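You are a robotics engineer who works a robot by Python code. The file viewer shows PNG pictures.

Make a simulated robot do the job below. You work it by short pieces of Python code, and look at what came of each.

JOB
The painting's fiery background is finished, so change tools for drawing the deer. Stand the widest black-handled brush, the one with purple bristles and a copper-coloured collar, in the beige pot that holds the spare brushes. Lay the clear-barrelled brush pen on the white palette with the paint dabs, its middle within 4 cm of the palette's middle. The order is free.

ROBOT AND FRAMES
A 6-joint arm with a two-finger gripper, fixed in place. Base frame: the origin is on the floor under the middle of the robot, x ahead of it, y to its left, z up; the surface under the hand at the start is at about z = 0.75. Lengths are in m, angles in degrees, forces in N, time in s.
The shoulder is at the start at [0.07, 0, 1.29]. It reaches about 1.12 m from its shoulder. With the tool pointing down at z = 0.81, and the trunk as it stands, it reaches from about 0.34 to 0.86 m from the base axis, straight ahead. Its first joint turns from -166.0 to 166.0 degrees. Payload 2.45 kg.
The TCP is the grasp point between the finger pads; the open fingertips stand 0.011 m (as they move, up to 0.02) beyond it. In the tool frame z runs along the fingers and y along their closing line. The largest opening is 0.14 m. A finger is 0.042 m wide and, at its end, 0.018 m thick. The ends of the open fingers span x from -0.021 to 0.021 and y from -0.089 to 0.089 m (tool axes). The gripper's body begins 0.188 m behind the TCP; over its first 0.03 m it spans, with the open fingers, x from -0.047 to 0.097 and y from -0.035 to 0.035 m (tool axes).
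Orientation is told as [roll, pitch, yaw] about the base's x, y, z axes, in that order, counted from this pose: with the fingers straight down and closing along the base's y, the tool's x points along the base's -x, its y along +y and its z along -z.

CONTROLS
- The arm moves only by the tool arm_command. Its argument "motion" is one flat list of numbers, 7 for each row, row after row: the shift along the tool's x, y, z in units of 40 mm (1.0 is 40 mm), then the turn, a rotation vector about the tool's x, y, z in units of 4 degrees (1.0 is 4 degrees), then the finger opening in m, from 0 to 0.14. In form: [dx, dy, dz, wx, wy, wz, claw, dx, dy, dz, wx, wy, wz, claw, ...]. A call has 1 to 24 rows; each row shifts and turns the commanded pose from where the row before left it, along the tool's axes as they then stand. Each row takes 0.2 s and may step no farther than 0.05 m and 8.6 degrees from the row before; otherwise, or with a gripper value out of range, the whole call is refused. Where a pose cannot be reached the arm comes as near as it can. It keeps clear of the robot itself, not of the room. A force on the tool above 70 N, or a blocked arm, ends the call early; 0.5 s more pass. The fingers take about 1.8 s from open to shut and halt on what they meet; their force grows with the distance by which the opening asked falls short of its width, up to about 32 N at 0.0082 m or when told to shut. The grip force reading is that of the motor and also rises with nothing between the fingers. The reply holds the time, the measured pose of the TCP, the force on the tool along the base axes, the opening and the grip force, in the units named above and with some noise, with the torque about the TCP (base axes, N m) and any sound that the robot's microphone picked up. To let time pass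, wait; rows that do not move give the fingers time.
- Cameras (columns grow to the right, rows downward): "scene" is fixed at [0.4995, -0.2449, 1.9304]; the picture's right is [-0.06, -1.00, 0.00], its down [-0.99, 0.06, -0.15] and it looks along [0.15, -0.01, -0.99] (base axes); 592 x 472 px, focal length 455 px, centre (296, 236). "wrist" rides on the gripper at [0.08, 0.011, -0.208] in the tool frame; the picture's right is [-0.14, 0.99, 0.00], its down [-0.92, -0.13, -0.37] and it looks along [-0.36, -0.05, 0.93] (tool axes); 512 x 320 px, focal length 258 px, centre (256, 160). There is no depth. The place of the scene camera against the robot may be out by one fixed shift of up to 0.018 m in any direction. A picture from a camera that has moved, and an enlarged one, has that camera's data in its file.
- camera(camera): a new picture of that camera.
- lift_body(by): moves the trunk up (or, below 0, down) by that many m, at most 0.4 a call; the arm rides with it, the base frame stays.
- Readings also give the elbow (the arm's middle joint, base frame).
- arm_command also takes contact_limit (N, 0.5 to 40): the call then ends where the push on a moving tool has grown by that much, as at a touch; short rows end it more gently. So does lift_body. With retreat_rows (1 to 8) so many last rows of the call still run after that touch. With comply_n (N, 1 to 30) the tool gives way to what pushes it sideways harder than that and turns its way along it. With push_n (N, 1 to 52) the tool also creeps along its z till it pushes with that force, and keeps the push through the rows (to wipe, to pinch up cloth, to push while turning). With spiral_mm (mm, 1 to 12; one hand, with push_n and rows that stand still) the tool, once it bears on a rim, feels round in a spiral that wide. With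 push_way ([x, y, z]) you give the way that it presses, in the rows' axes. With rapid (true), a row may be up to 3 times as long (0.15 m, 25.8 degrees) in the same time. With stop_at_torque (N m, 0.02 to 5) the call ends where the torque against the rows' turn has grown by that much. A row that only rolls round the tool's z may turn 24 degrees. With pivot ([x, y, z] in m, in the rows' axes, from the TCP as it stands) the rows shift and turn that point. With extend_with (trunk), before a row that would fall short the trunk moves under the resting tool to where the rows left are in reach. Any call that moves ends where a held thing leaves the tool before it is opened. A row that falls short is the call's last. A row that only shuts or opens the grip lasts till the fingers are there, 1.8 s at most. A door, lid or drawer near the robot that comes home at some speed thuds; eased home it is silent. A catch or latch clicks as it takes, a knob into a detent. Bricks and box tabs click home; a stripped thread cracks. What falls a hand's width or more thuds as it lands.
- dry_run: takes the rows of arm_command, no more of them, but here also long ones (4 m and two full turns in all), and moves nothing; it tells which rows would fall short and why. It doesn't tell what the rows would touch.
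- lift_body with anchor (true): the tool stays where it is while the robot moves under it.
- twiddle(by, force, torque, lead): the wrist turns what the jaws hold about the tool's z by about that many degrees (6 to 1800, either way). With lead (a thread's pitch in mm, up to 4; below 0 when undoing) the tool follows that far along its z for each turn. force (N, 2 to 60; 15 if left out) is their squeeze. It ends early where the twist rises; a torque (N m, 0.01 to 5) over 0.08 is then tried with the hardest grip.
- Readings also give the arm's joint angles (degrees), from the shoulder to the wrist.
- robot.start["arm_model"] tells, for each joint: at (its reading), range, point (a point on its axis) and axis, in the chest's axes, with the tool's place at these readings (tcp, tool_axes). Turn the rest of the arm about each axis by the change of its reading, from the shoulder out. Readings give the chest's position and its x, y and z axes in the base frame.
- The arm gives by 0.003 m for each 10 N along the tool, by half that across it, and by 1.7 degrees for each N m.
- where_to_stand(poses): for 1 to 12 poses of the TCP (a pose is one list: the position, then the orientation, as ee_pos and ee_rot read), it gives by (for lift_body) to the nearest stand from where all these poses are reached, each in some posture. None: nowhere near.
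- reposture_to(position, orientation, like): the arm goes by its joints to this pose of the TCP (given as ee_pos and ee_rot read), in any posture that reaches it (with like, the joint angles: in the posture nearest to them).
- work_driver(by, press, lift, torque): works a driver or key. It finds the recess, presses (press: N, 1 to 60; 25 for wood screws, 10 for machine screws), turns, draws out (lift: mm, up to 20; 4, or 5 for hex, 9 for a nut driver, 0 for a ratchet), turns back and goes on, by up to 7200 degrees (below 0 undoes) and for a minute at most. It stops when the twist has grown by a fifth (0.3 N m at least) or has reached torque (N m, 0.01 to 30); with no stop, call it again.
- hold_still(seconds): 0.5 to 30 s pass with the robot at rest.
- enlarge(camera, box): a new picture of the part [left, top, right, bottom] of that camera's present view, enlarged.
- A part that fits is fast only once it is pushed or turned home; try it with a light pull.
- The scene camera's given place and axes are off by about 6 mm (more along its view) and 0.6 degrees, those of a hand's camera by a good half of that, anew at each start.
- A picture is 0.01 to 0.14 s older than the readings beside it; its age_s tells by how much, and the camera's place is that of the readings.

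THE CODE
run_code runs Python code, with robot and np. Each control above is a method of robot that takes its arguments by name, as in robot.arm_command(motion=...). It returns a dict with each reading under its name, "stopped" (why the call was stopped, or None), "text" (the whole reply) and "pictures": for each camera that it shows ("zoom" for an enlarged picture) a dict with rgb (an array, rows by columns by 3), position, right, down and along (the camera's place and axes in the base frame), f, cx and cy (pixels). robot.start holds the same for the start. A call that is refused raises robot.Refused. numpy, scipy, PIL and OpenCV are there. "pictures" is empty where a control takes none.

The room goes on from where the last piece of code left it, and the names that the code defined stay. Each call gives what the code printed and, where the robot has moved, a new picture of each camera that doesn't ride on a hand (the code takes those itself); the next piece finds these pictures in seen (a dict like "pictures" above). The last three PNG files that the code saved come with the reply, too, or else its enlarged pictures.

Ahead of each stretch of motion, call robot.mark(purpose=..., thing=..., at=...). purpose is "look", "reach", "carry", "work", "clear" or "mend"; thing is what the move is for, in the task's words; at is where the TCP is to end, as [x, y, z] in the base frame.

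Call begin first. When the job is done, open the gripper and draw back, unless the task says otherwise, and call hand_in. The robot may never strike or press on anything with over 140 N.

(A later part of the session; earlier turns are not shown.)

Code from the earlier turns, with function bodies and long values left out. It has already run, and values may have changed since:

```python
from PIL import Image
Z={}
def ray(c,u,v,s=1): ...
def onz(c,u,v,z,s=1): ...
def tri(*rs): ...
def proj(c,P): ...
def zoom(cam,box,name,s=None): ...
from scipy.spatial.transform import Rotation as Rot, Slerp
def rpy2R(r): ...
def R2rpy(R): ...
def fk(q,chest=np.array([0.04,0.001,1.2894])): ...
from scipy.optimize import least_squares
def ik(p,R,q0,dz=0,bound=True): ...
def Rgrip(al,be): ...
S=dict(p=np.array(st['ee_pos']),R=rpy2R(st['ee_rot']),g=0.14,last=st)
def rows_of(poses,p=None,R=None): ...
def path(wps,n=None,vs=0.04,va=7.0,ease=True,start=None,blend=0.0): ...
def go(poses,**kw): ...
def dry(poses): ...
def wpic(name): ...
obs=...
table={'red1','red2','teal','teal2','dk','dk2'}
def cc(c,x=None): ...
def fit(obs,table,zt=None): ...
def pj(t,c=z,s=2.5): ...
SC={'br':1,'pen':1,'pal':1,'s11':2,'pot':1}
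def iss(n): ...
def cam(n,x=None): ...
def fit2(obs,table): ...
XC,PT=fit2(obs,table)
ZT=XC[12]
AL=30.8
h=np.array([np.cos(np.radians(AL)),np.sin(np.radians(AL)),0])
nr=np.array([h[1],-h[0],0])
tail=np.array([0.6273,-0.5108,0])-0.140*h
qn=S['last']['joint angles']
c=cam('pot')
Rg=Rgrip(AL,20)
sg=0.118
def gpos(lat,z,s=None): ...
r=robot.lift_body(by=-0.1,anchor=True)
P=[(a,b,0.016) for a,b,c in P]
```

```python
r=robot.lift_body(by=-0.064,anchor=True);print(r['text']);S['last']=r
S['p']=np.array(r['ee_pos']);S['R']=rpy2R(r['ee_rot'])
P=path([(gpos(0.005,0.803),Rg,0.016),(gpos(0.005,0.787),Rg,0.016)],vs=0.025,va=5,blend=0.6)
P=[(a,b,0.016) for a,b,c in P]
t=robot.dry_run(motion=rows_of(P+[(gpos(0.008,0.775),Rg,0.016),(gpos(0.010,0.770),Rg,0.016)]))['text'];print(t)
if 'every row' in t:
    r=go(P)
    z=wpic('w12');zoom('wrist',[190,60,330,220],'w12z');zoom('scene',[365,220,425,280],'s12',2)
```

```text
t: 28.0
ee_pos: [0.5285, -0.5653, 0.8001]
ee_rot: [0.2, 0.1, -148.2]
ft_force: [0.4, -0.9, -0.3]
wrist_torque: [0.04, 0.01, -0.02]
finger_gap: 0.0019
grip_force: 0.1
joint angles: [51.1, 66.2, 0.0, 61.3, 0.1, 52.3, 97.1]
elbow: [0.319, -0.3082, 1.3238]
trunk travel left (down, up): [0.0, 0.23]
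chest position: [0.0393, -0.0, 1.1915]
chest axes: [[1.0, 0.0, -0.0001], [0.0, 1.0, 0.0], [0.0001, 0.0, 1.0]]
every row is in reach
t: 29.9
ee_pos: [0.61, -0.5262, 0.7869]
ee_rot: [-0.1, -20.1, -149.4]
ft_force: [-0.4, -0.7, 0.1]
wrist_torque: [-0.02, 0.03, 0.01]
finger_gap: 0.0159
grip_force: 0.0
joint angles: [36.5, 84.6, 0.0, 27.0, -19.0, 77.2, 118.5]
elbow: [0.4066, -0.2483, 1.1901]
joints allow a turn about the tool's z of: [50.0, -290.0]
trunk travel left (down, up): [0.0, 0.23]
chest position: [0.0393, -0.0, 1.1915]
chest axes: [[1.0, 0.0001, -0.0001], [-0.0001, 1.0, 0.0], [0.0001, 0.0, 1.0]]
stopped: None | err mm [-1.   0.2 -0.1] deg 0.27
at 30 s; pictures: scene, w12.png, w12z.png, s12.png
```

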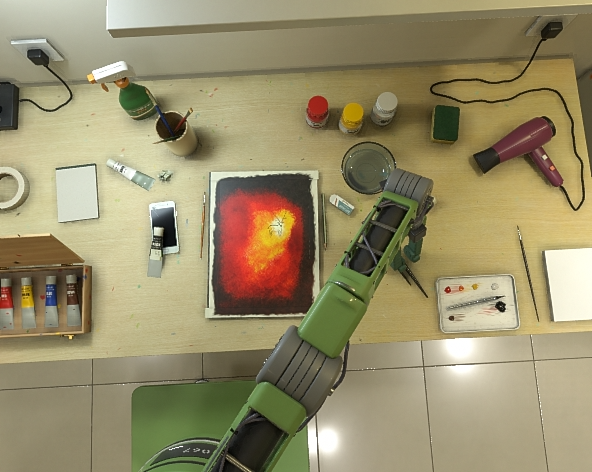

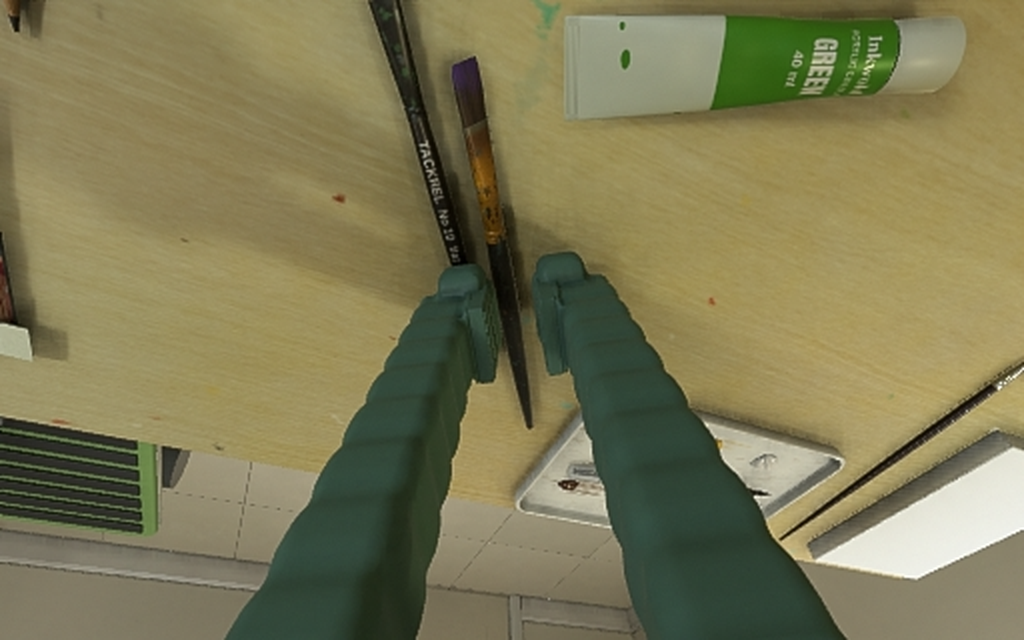

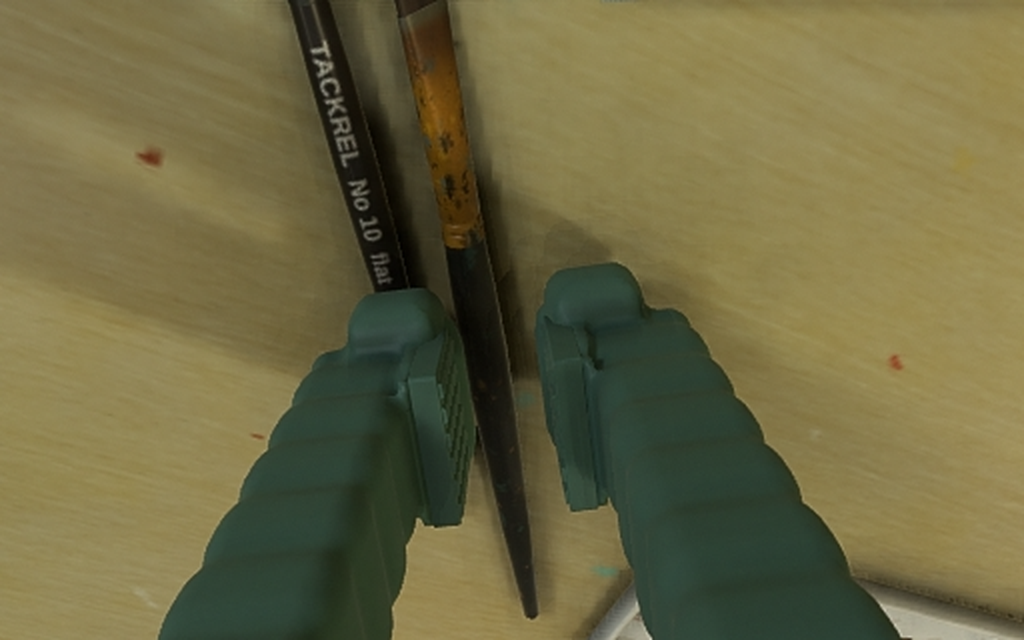

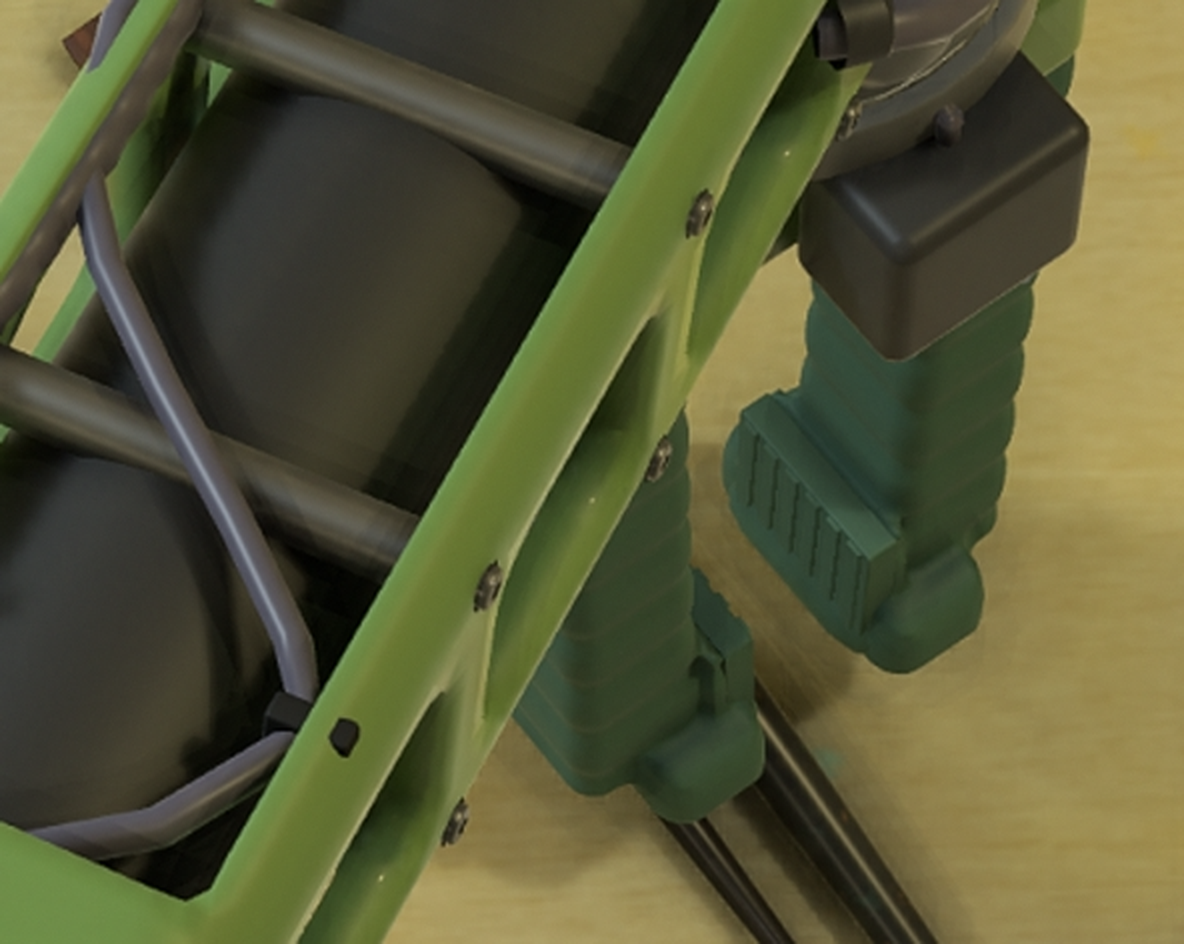

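```python
W=[(0.0058,0.783),(0.0064,0.7803),(0.0078,0.7785),(0.0092,0.777),(0.0101,0.7755),(0.0105,0.774),(0.0105,0.7728),(0.0105,0.7716),(0.0105,0.7704),(0.0105,0.7692),(0.0105,0.768)]
P=[(gpos(a,b),Rg,0.016) for a,b in W]
dry(P)
r=go(P,contact_limit=4.0)
z=wpic('w13');zoom('wrist',[190,60,330,220],'w13z');zoom('scene',[365,220,425,280],'s13',2)
```

```text
every row is in reach
t: 31.5
ee_pos: [0.611, -0.529, 0.7789]
ee_rot: [0.0, -19.9, -149.5]
ft_force: [-0.4, -0.5, -0.3]
wrist_torque: [0.02, -0.02, 0.01]
finger_gap: 0.0159
grip_force: 0.5
joint angles: [36.6, 87.6, 0.0, 21.8, -18.8, 79.2, 117.7]
elbow: [0.4074, -0.2479, 1.1677]
joints allow a turn about the tool's z of: [50.0, -290.0]
trunk travel left (down, up): [-0.002, 0.228]
chest position: [0.0392, -0.0, 1.1914]
chest axes: [[1.0, 0.0, 0.0], [0.0, 1.0, 0.0], [0.0, 0.0, 1.0]]
stopped in row 6: the force on the tool changed by as much as was asked; the commanded pose now lies on the row's line, as far along as the tool got
stopped: stopped in row 6: the force on the tool changed by as much as was asked; the commanded pose now lies on the row's line, as far along as the tool got | err mm [-2.8  2.1 10.9] deg 0.32
at 32 s; pictures: scene, w13.png, w13z.png, s13.png
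```

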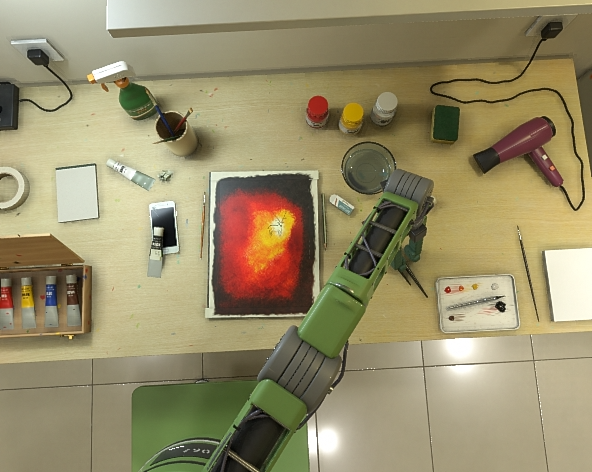

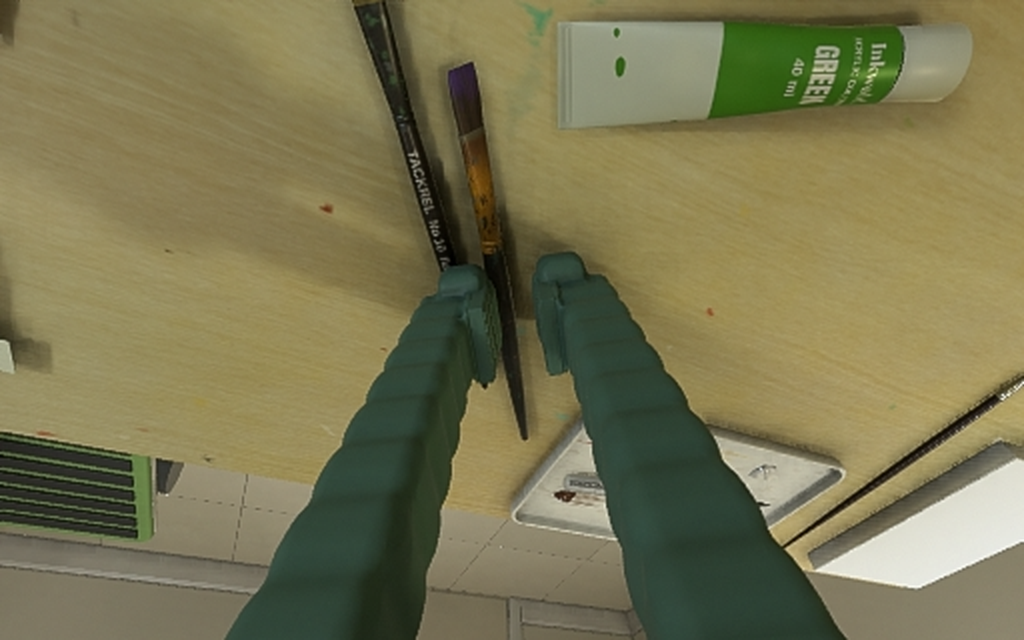

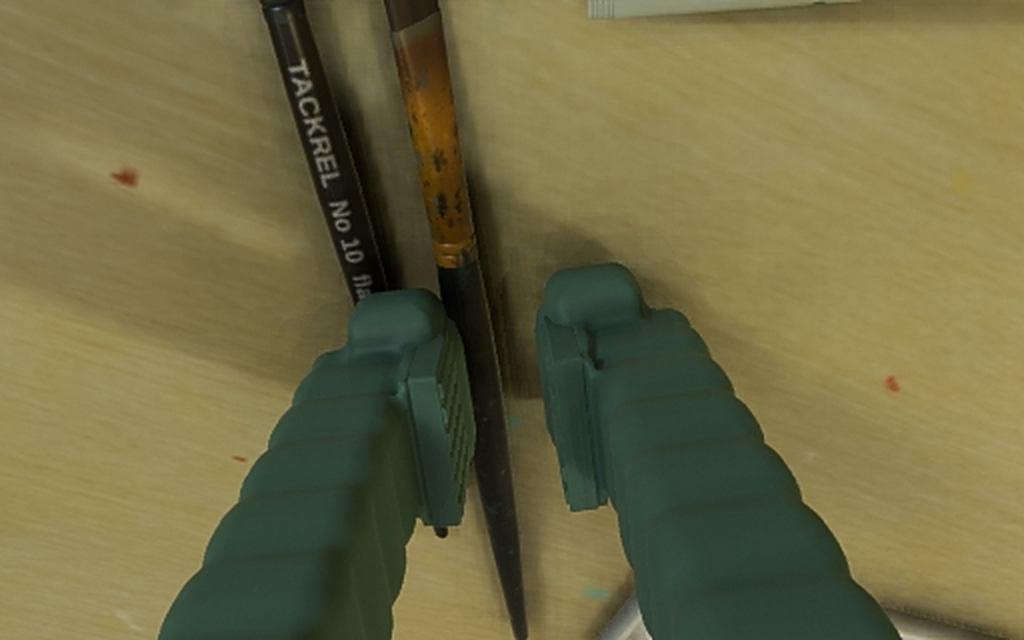

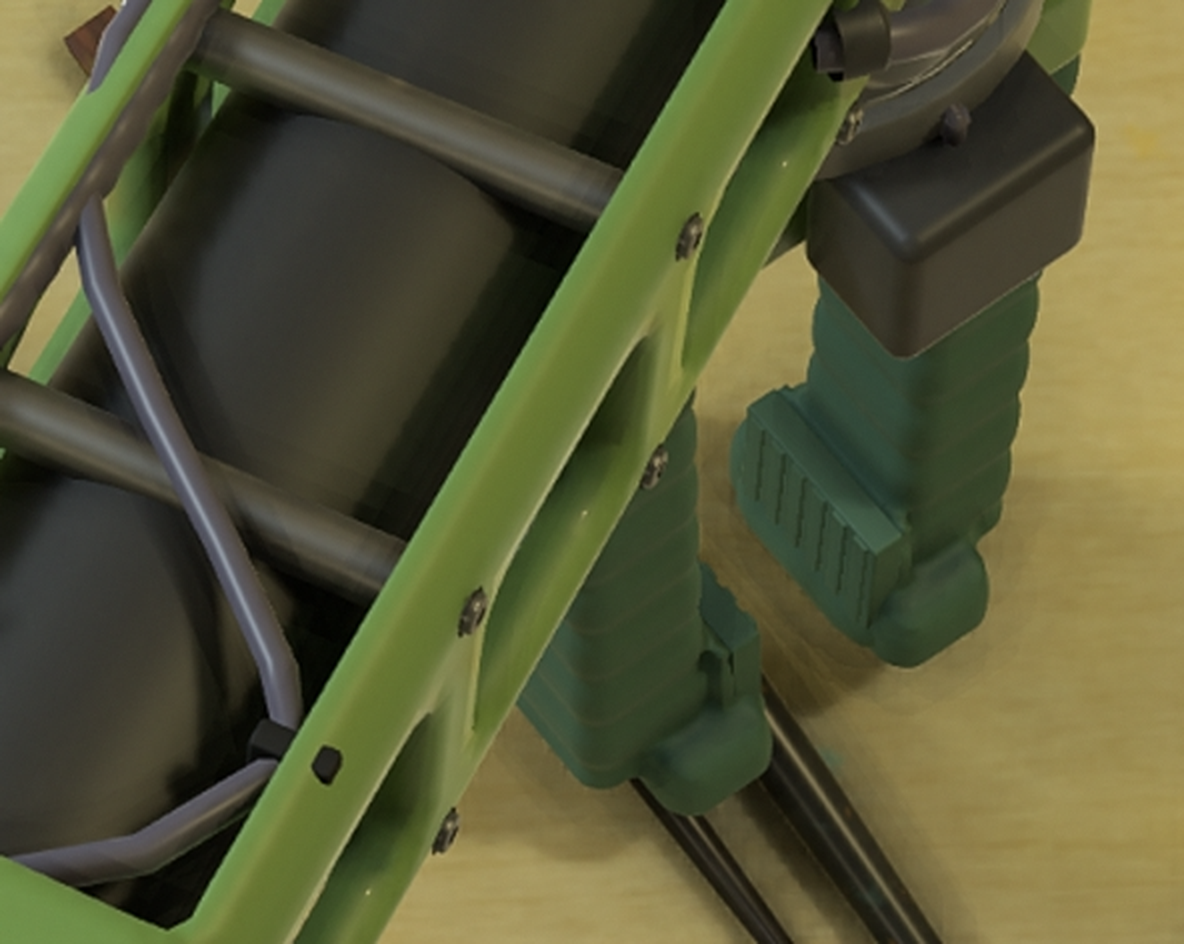

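```python
sg=0.116
W=[(0.009,0.7787),(0.011,0.7785),(0.0128,0.778),(0.0124,0.7765),(0.0114,0.775),(0.0106,0.7737),(0.0103,0.7725),(0.0103,0.7713),(0.0103,0.7701),(0.0103,0.769),(0.0103,0.768)]
P=[(gpos(a,b),Rg,0.016) for a,b in W]
dry(P)
r=go(P,contact_limit=4.0)
print('s,lat',(np.array(r['ee_pos'])-tail)@h,(np.array(r['ee_pos'])-tail)@nr)
z=wpic('w14');zoom('wrist',[190,60,330,220],'w14z');zoom('scene',[365,220,425,280],'s14',2)
```

```text
every row is in reach
t: 32.9
ee_pos: [0.6135, -0.5324, 0.7791]
ee_rot: [0.1, -20.1, -148.8]
ft_force: [0.2, 0.1, -0.8]
wrist_torque: [-0.01, 0.03, -0.01]
finger_gap: 0.0159
grip_force: 0.1
joint angles: [36.8, 91.1, 0.0, 15.0, -18.7, 82.1, 116.0]
elbow: [0.4027, -0.2476, 1.1475]
joints allow a turn about the tool's z of: [50.0, -280.0]
trunk travel left (down, up): [-0.003, 0.227]
chest position: [0.0401, 0.0002, 1.1947]
chest axes: [[1.0, 0.0, -0.0002], [0.0, 1.0, 0.0001], [0.0002, -0.0001, 1.0]]
stopped in row 4: the force on the tool changed by as much as was asked; the commanded pose now lies on the row's line, as far along as the tool got
stopped: stopped in row 4: the force on the tool changed by as much as was asked; the commanded pose now lies on the row's line, as far along as the tool got | err mm [ 1.5 -0.5 11.1] deg 0.46
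s,lat 0.11708622754115258 0.011487342238488412
at 33 s; pictures: scene, w14.png, w14z.png, s14.png
```

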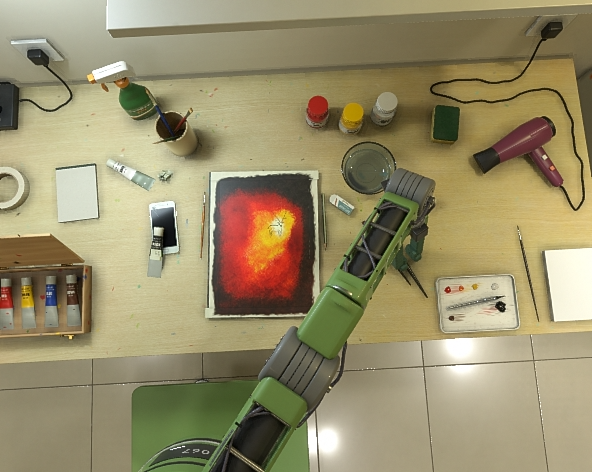

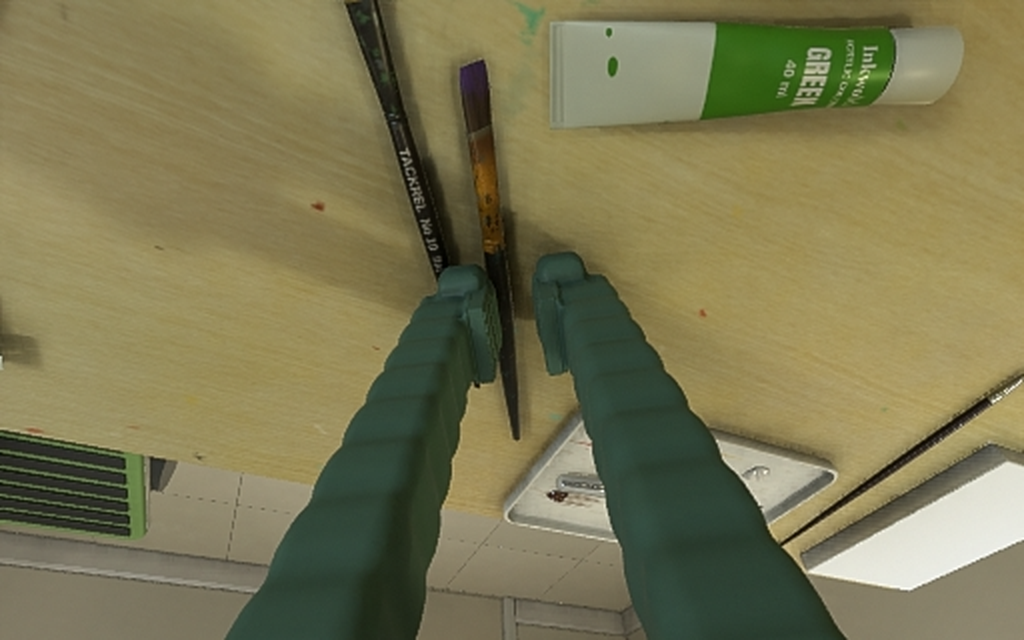

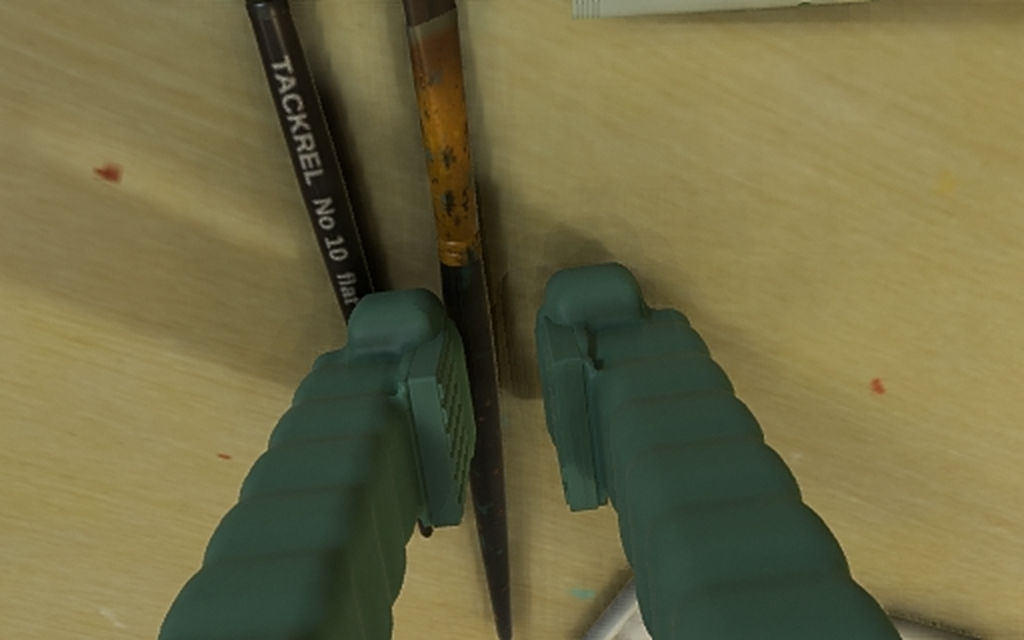

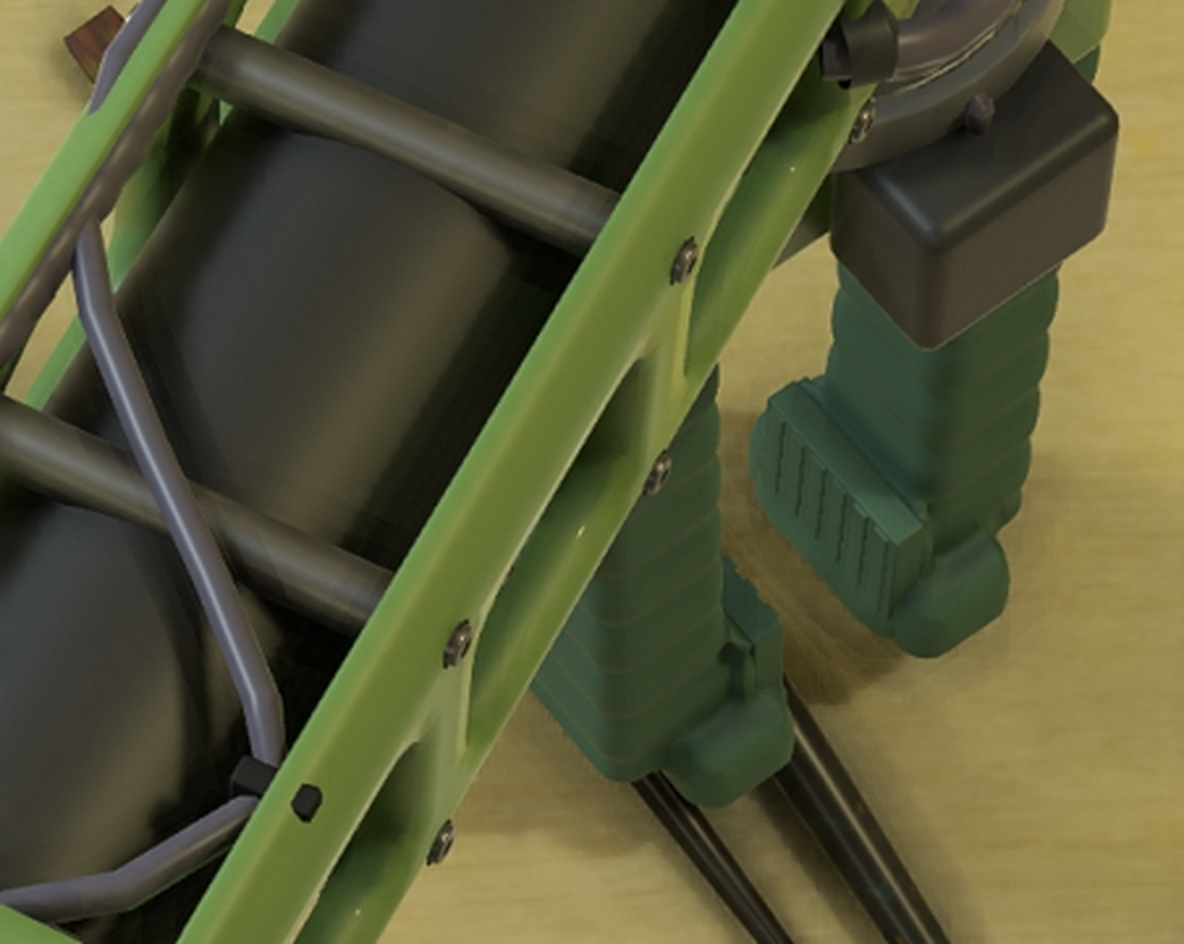

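```python
def sl(p): return np.round([(p-tail)@h*1000,(p-tail)@nr*1000],1)
c=cam('w14z')
for nm,L,hh in(('wide',{100:(418,464),200:(433,476),268:(441,483),560:(483,508),630:(497,512)},.005),('n10',{100:(277,321),200:(309,349),285:(334,372),532:(421,432)},.004)):
    for v,(a,b) in L.items():
        A=onz(c,a,v,ZT+hh,2);B=onz(c,b,v,ZT+hh,2);print(nm,sl(A),sl(B))
print('wide right edge',[sl(onz(c,u,v,ZT+.005,2)) for u,v in[(490,320),(497,380),(502,440)]])
Rt=rpy2R(S['last']['ee_rot']);pt=np.array(S['last']['ee_pos'])
for uv,zz in [((467,370),.011),((541,370),.011),((350,325),.005),((443,315),.005)]:
    o,d=ray(c,*uv,2); ot=Rt.T@(o-pt); dt=Rt.T@d; q=ot+dt*(zz-ot[2])/dt[2]; print(uv,q,sl(pt+Rt@q))
```

```text
wide [177.1   3.8] [175.8  12.7]
wide [154.9   3.1] [153.5  12. ]
wide [137.8   2.1] [136.4  11.2]
wide [37.7 -1.7] [36.4  5.3]
wide [ 4.  -1.8] [3.1 2.7]
n10 [180.6 -23.2] [179.4 -14.8]
n10 [158.1 -22.4] [156.9 -14.2]
n10 [136.3 -22.1] [135.  -13.8]
n10 [ 51.5 -17.2] [ 50.9 -14.2]
wide right edge [array([122. ,  10.9]), array([103.8,  10.3]), array([83.7,  9.2])]
(467, 370) [ 0.0043 -0.0068  0.011 ] [117.3   4.7]
(541, 370) [0.002  0.0096 0.011 ] [115.3  21.1]
(350, 325) [ 0.02   -0.0297  0.005 ] [134.  -18.3]
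(443, 315) [ 0.0195 -0.0096  0.005 ] [133.6   1.8]
at 33 s; pictures: none, as the robot has not moved
```

```python
W=[(0.0092,0.7782),(0.0076,0.7772),(0.006,0.7765),(0.0043,0.7762),(0.0046,0.7761),(0.0064,0.7755),(0.0076,0.7743),(0.0078,0.7731),(0.0078,0.772),(0.0078,0.771),(0.0078,0.770),(0.0078,0.769),(0.0078,0.768)]
P=[(gpos(a,b),Rg,0.016) for a,b in W]
dry(P)
r=go(P,contact_limit=4.0)
print('s,lat',sl(np.array(r['ee_pos'])))
z=wpic('w15');zoom('wrist',[190,60,330,220],'w15z');zoom('scene',[365,220,425,280],'s15',2)
```

```text
every row is in reach
t: 35.8
ee_pos: [0.6107, -0.5303, 0.7729]
ee_rot: [0.0, -20.1, -149.3]
ft_force: [0.1, 0.0, 0.0]
wrist_torque: [-0.03, -0.02, 0.03]
finger_gap: 0.0159
grip_force: 0.0
joint angles: [36.8, 89.3, 0.0, 20.0, -18.8, 79.3, 117.5]
elbow: [0.4027, -0.2487, 1.1624]
joints allow a turn about the tool's z of: [50.0, -290.0]
trunk travel left (down, up): [-0.008, 0.222]
chest position: [0.0407, -0.0004, 1.197]
chest axes: [[1.0, 0.0, 0.0], [0.0, 1.0, 0.0], [0.0, 0.0, 1.0]]
stopped in row 12: the force on the tool changed by as much as was asked; the commanded pose now lies on the row's line, as far along as the tool got
stopped: stopped in row 12: the force on the tool changed by as much as was asked; the commanded pose now lies on the row's line, as far along as the tool got | err mm [ 0.  -0.5  4.9] deg 0.14
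s,lat [115.8   8.2]
at 36 s; pictures: scene, w15.png, w15z.png, s15.png
```

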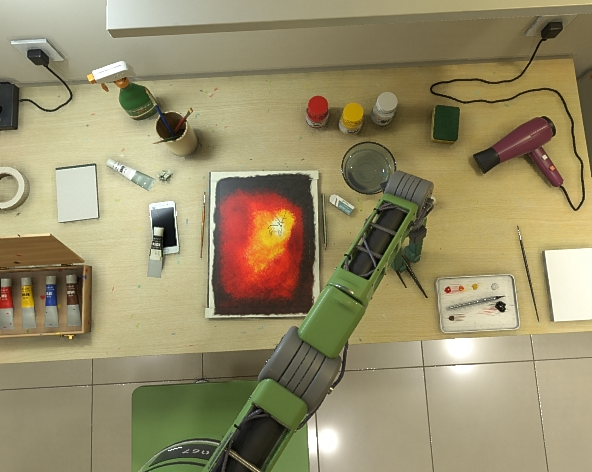

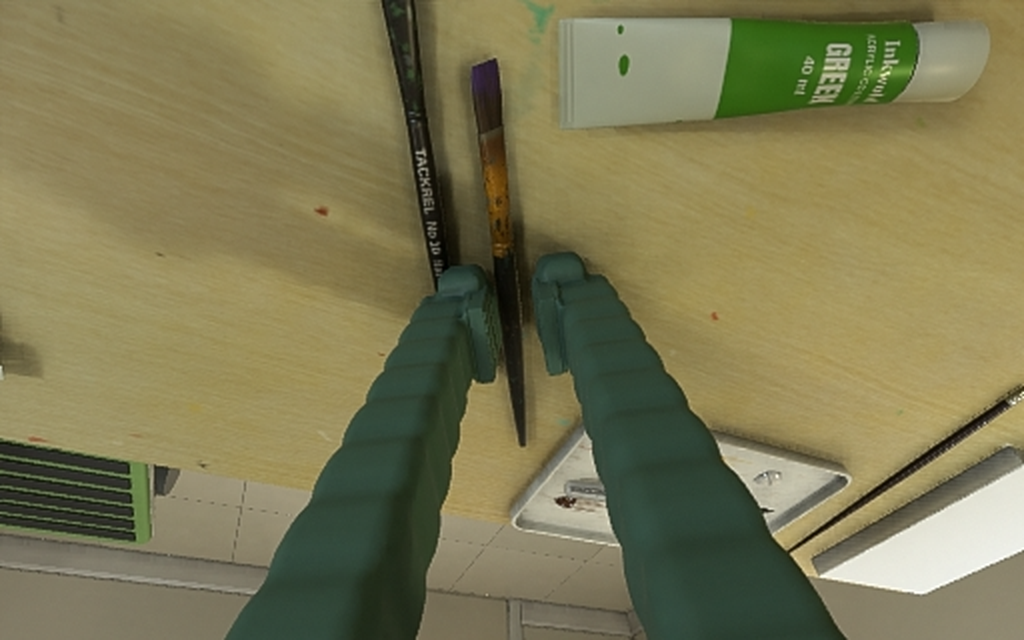

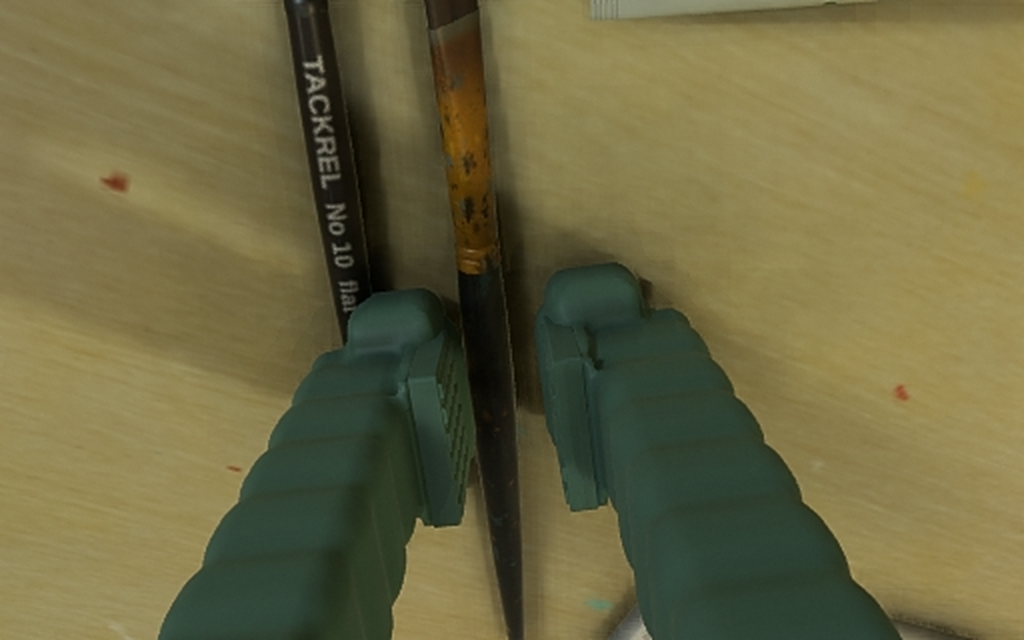

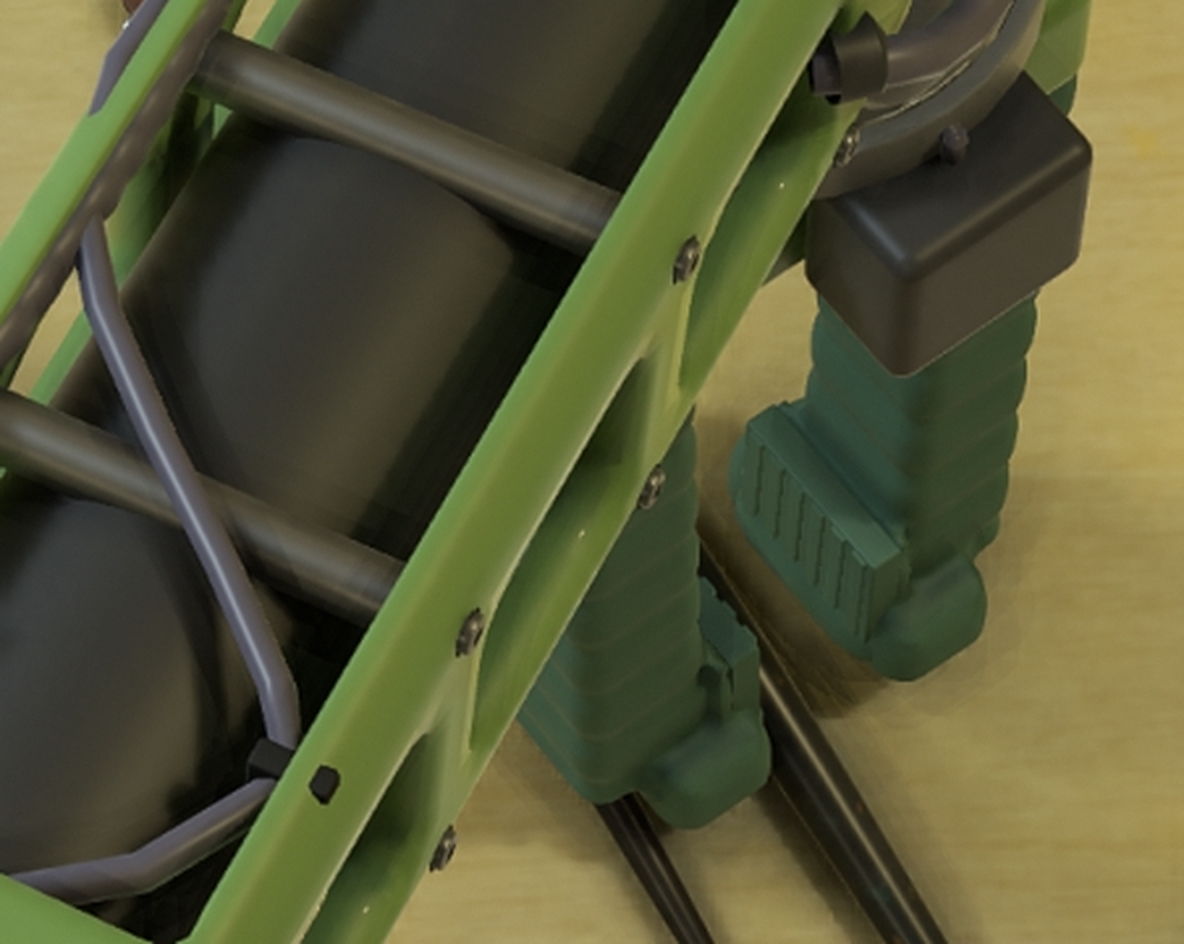

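```python
robot.mark(purpose='reach',thing='widest black-handled brush',at=[0.6107,-0.5303,0.772])
p0=S['p']+np.array([0,0,-0.0012])
r=go([(p0,S['R'],0.016),(p0,S['R'],0.004),(p0,S['R'],0.004)])
z=wpic('w16');zoom('wrist',[190,60,330,220],'w16z')
```

```text
t: 37.2
ee_pos: [0.6109, -0.5302, 0.7728]
ee_rot: [0.0, -19.9, -149.3]
ft_force: [0.1, 0.7, 2.3]
mean force: [-0.22, 0.44, 2.74]
wrist_torque: [0.0, 0.0, -0.02]
finger_gap: 0.0095
grip_force: 24.1
joint angles: [36.8, 89.4, 0.0, 19.8, -18.8, 79.3, 117.4]
elbow: [0.3998, -0.248, 1.1615]
joints allow a turn about the tool's z of: [50.0, -290.0]
trunk travel left (down, up): [-0.008, 0.222]
chest position: [0.0405, -0.0003, 1.197]
chest axes: [[1.0, 0.0, 0.0001], [0.0, 1.0, -0.0001], [-0.0001, 0.0001, 1.0]]
stopped: None | err mm [0.2 0.1 1.1] deg 0.2
at 37 s; pictures: scene, w16.png, w16z.png
```

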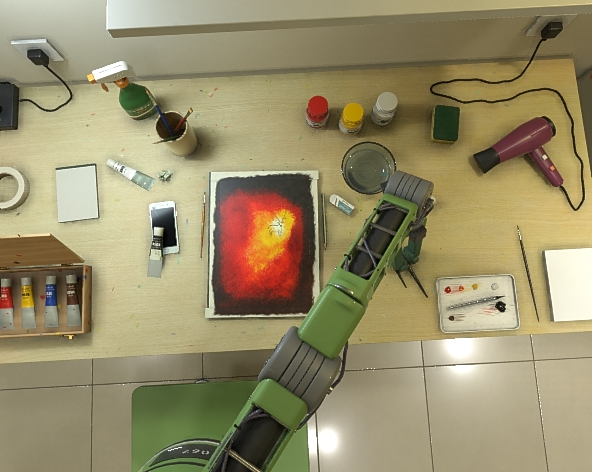

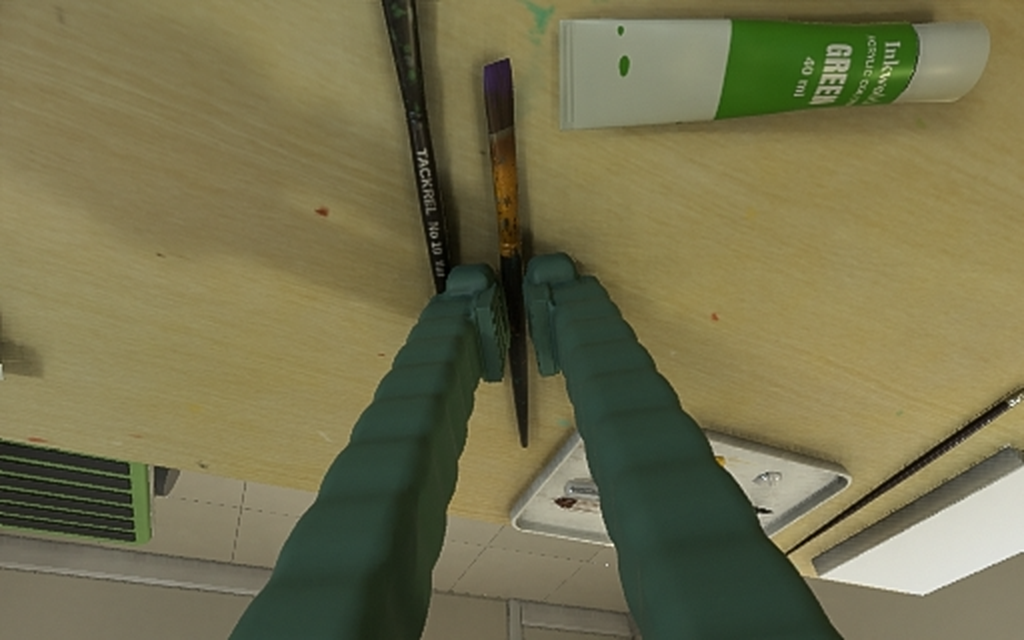

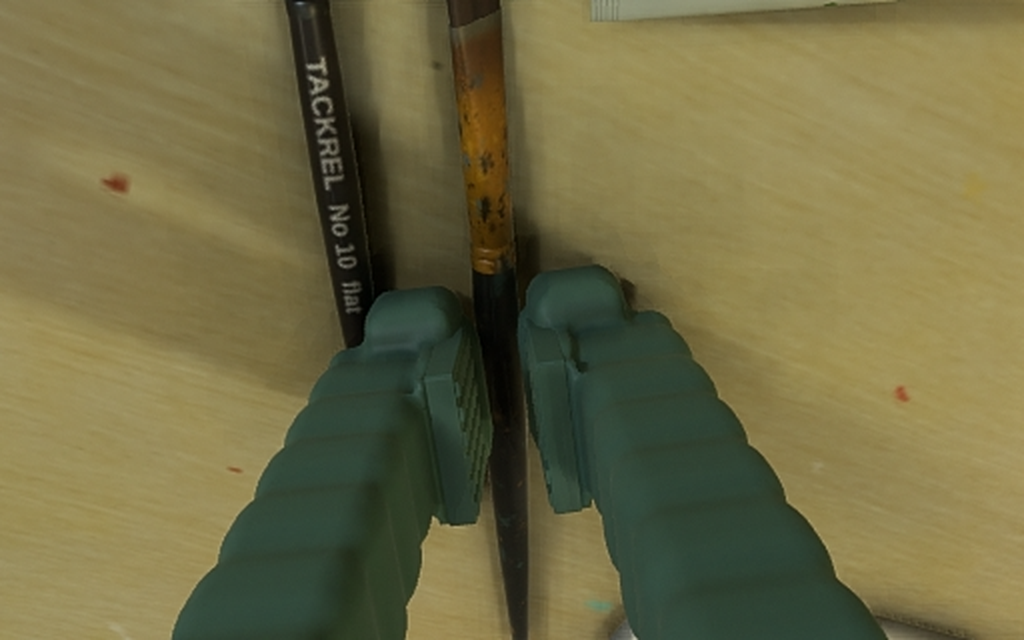

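```python
robot.mark(purpose='carry',thing='widest black-handled brush',at=[0.935,0.01,0.885])
S['g']=0.004
p0=S['p'].copy()
P=[(p0+np.array([0,0,b])-nr*a,S['R'],0.004) for a,b in[(0,0.004),(0,0.012),(0.002,0.026),(0.005,0.042),(0.008,0.053)]]
r=go(P)
z=wpic('w17');zoom('wrist',[170,10,340,240],'w17z');zoom('scene',[355,210,455,310],'s17',2)
```

```text
t: 38.7
ee_pos: [0.605, -0.523, 0.8259]
ee_rot: [0.1, -19.9, -149.4]
ft_force: [-0.4, 1.7, 0.1]
wrist_torque: [0.01, -0.03, 0.01]
finger_gap: 0.0066
grip_force: 16.0
joint angles: [36.6, 78.4, 0.0, 35.0, -19.1, 75.3, 119.0]
elbow: [0.4036, -0.2458, 1.2445]
joints allow a turn about the tool's z of: [50.0, -290.0]
trunk travel left (down, up): [-0.008, 0.222]
chest position: [0.0407, -0.0005, 1.197]
chest axes: [[1.0, 0.0, 0.0], [0.0, 1.0, 0.0001], [0.0, -0.0001, 1.0]]
stopped: None | err mm [-1.6  0.4  1.2] deg 0.23
at 39 s; pictures: scene, w17.png, w17z.png, s17.png
```

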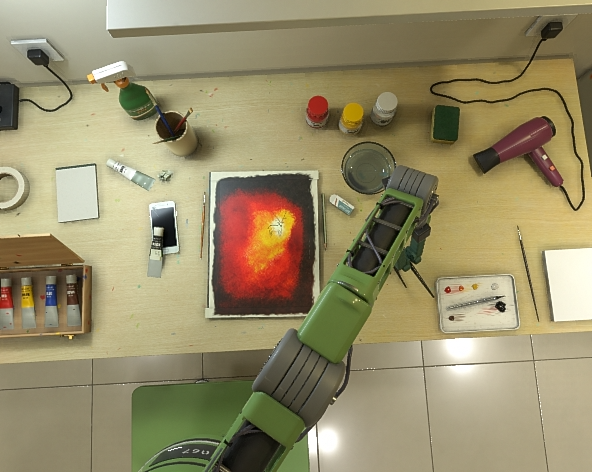

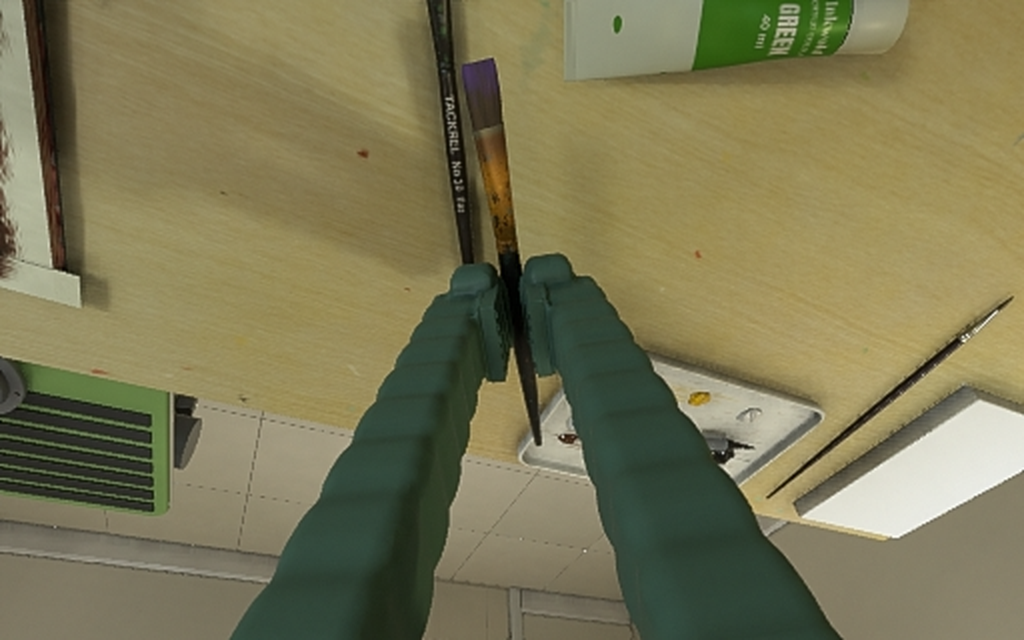

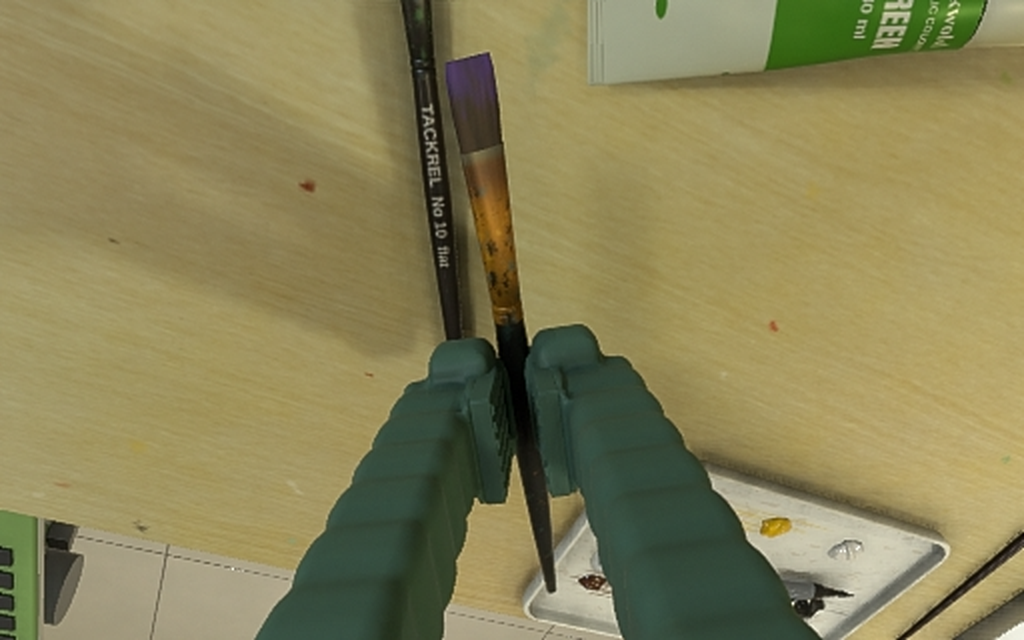

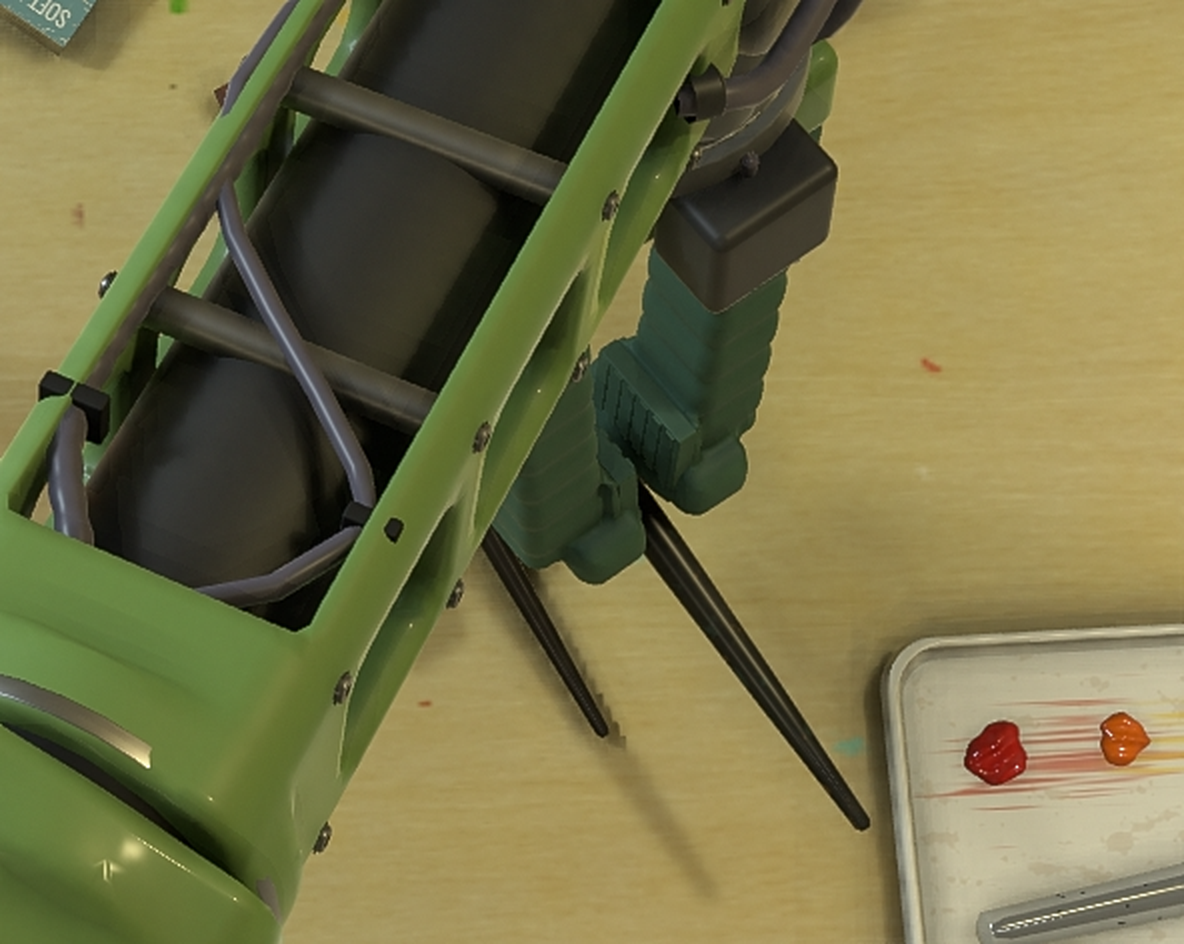

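```python
r=robot.hold_still(seconds=0.8);print(r['text']);S['last']=r
zoom('wrist',[170,10,340,240],'w18z');zoom('wrist',[215,110,295,200],'w18zz')
a=Z['w17z']['rgb'].astype(int);b=Z['w18z']['rgb'].astype(int)
Image.fromarray(np.clip(np.abs(a-b)*4,0,255).astype(np.uint8)).resize((1024,640)).save('d.png')
```

```text
t: 39.5
ee_pos: [0.6048, -0.5229, 0.8257]
ee_rot: [0.0, -19.9, -149.3]
ft_force: [0.0, 0.8, -0.3]
mean force: [-0.09, 0.52, 0.45]
wrist_torque: [0.02, 0.0, 0.01]
finger_gap: 0.0066
grip_force: 16.2
joint angles: [36.6, 78.6, 0.0, 34.7, -19.0, 75.5, 119.0]
elbow: [0.4031, -0.2466, 1.2406]
trunk travel left (down, up): [-0.008, 0.222]
chest position: [0.0407, -0.0004, 1.197]
chest axes: [[1.0, 0.0, 0.0], [0.0, 1.0, 0.0], [0.0, 0.0, 1.0]]
at 39 s; pictures: scene, w18z.png, w18zz.png, d.png
```

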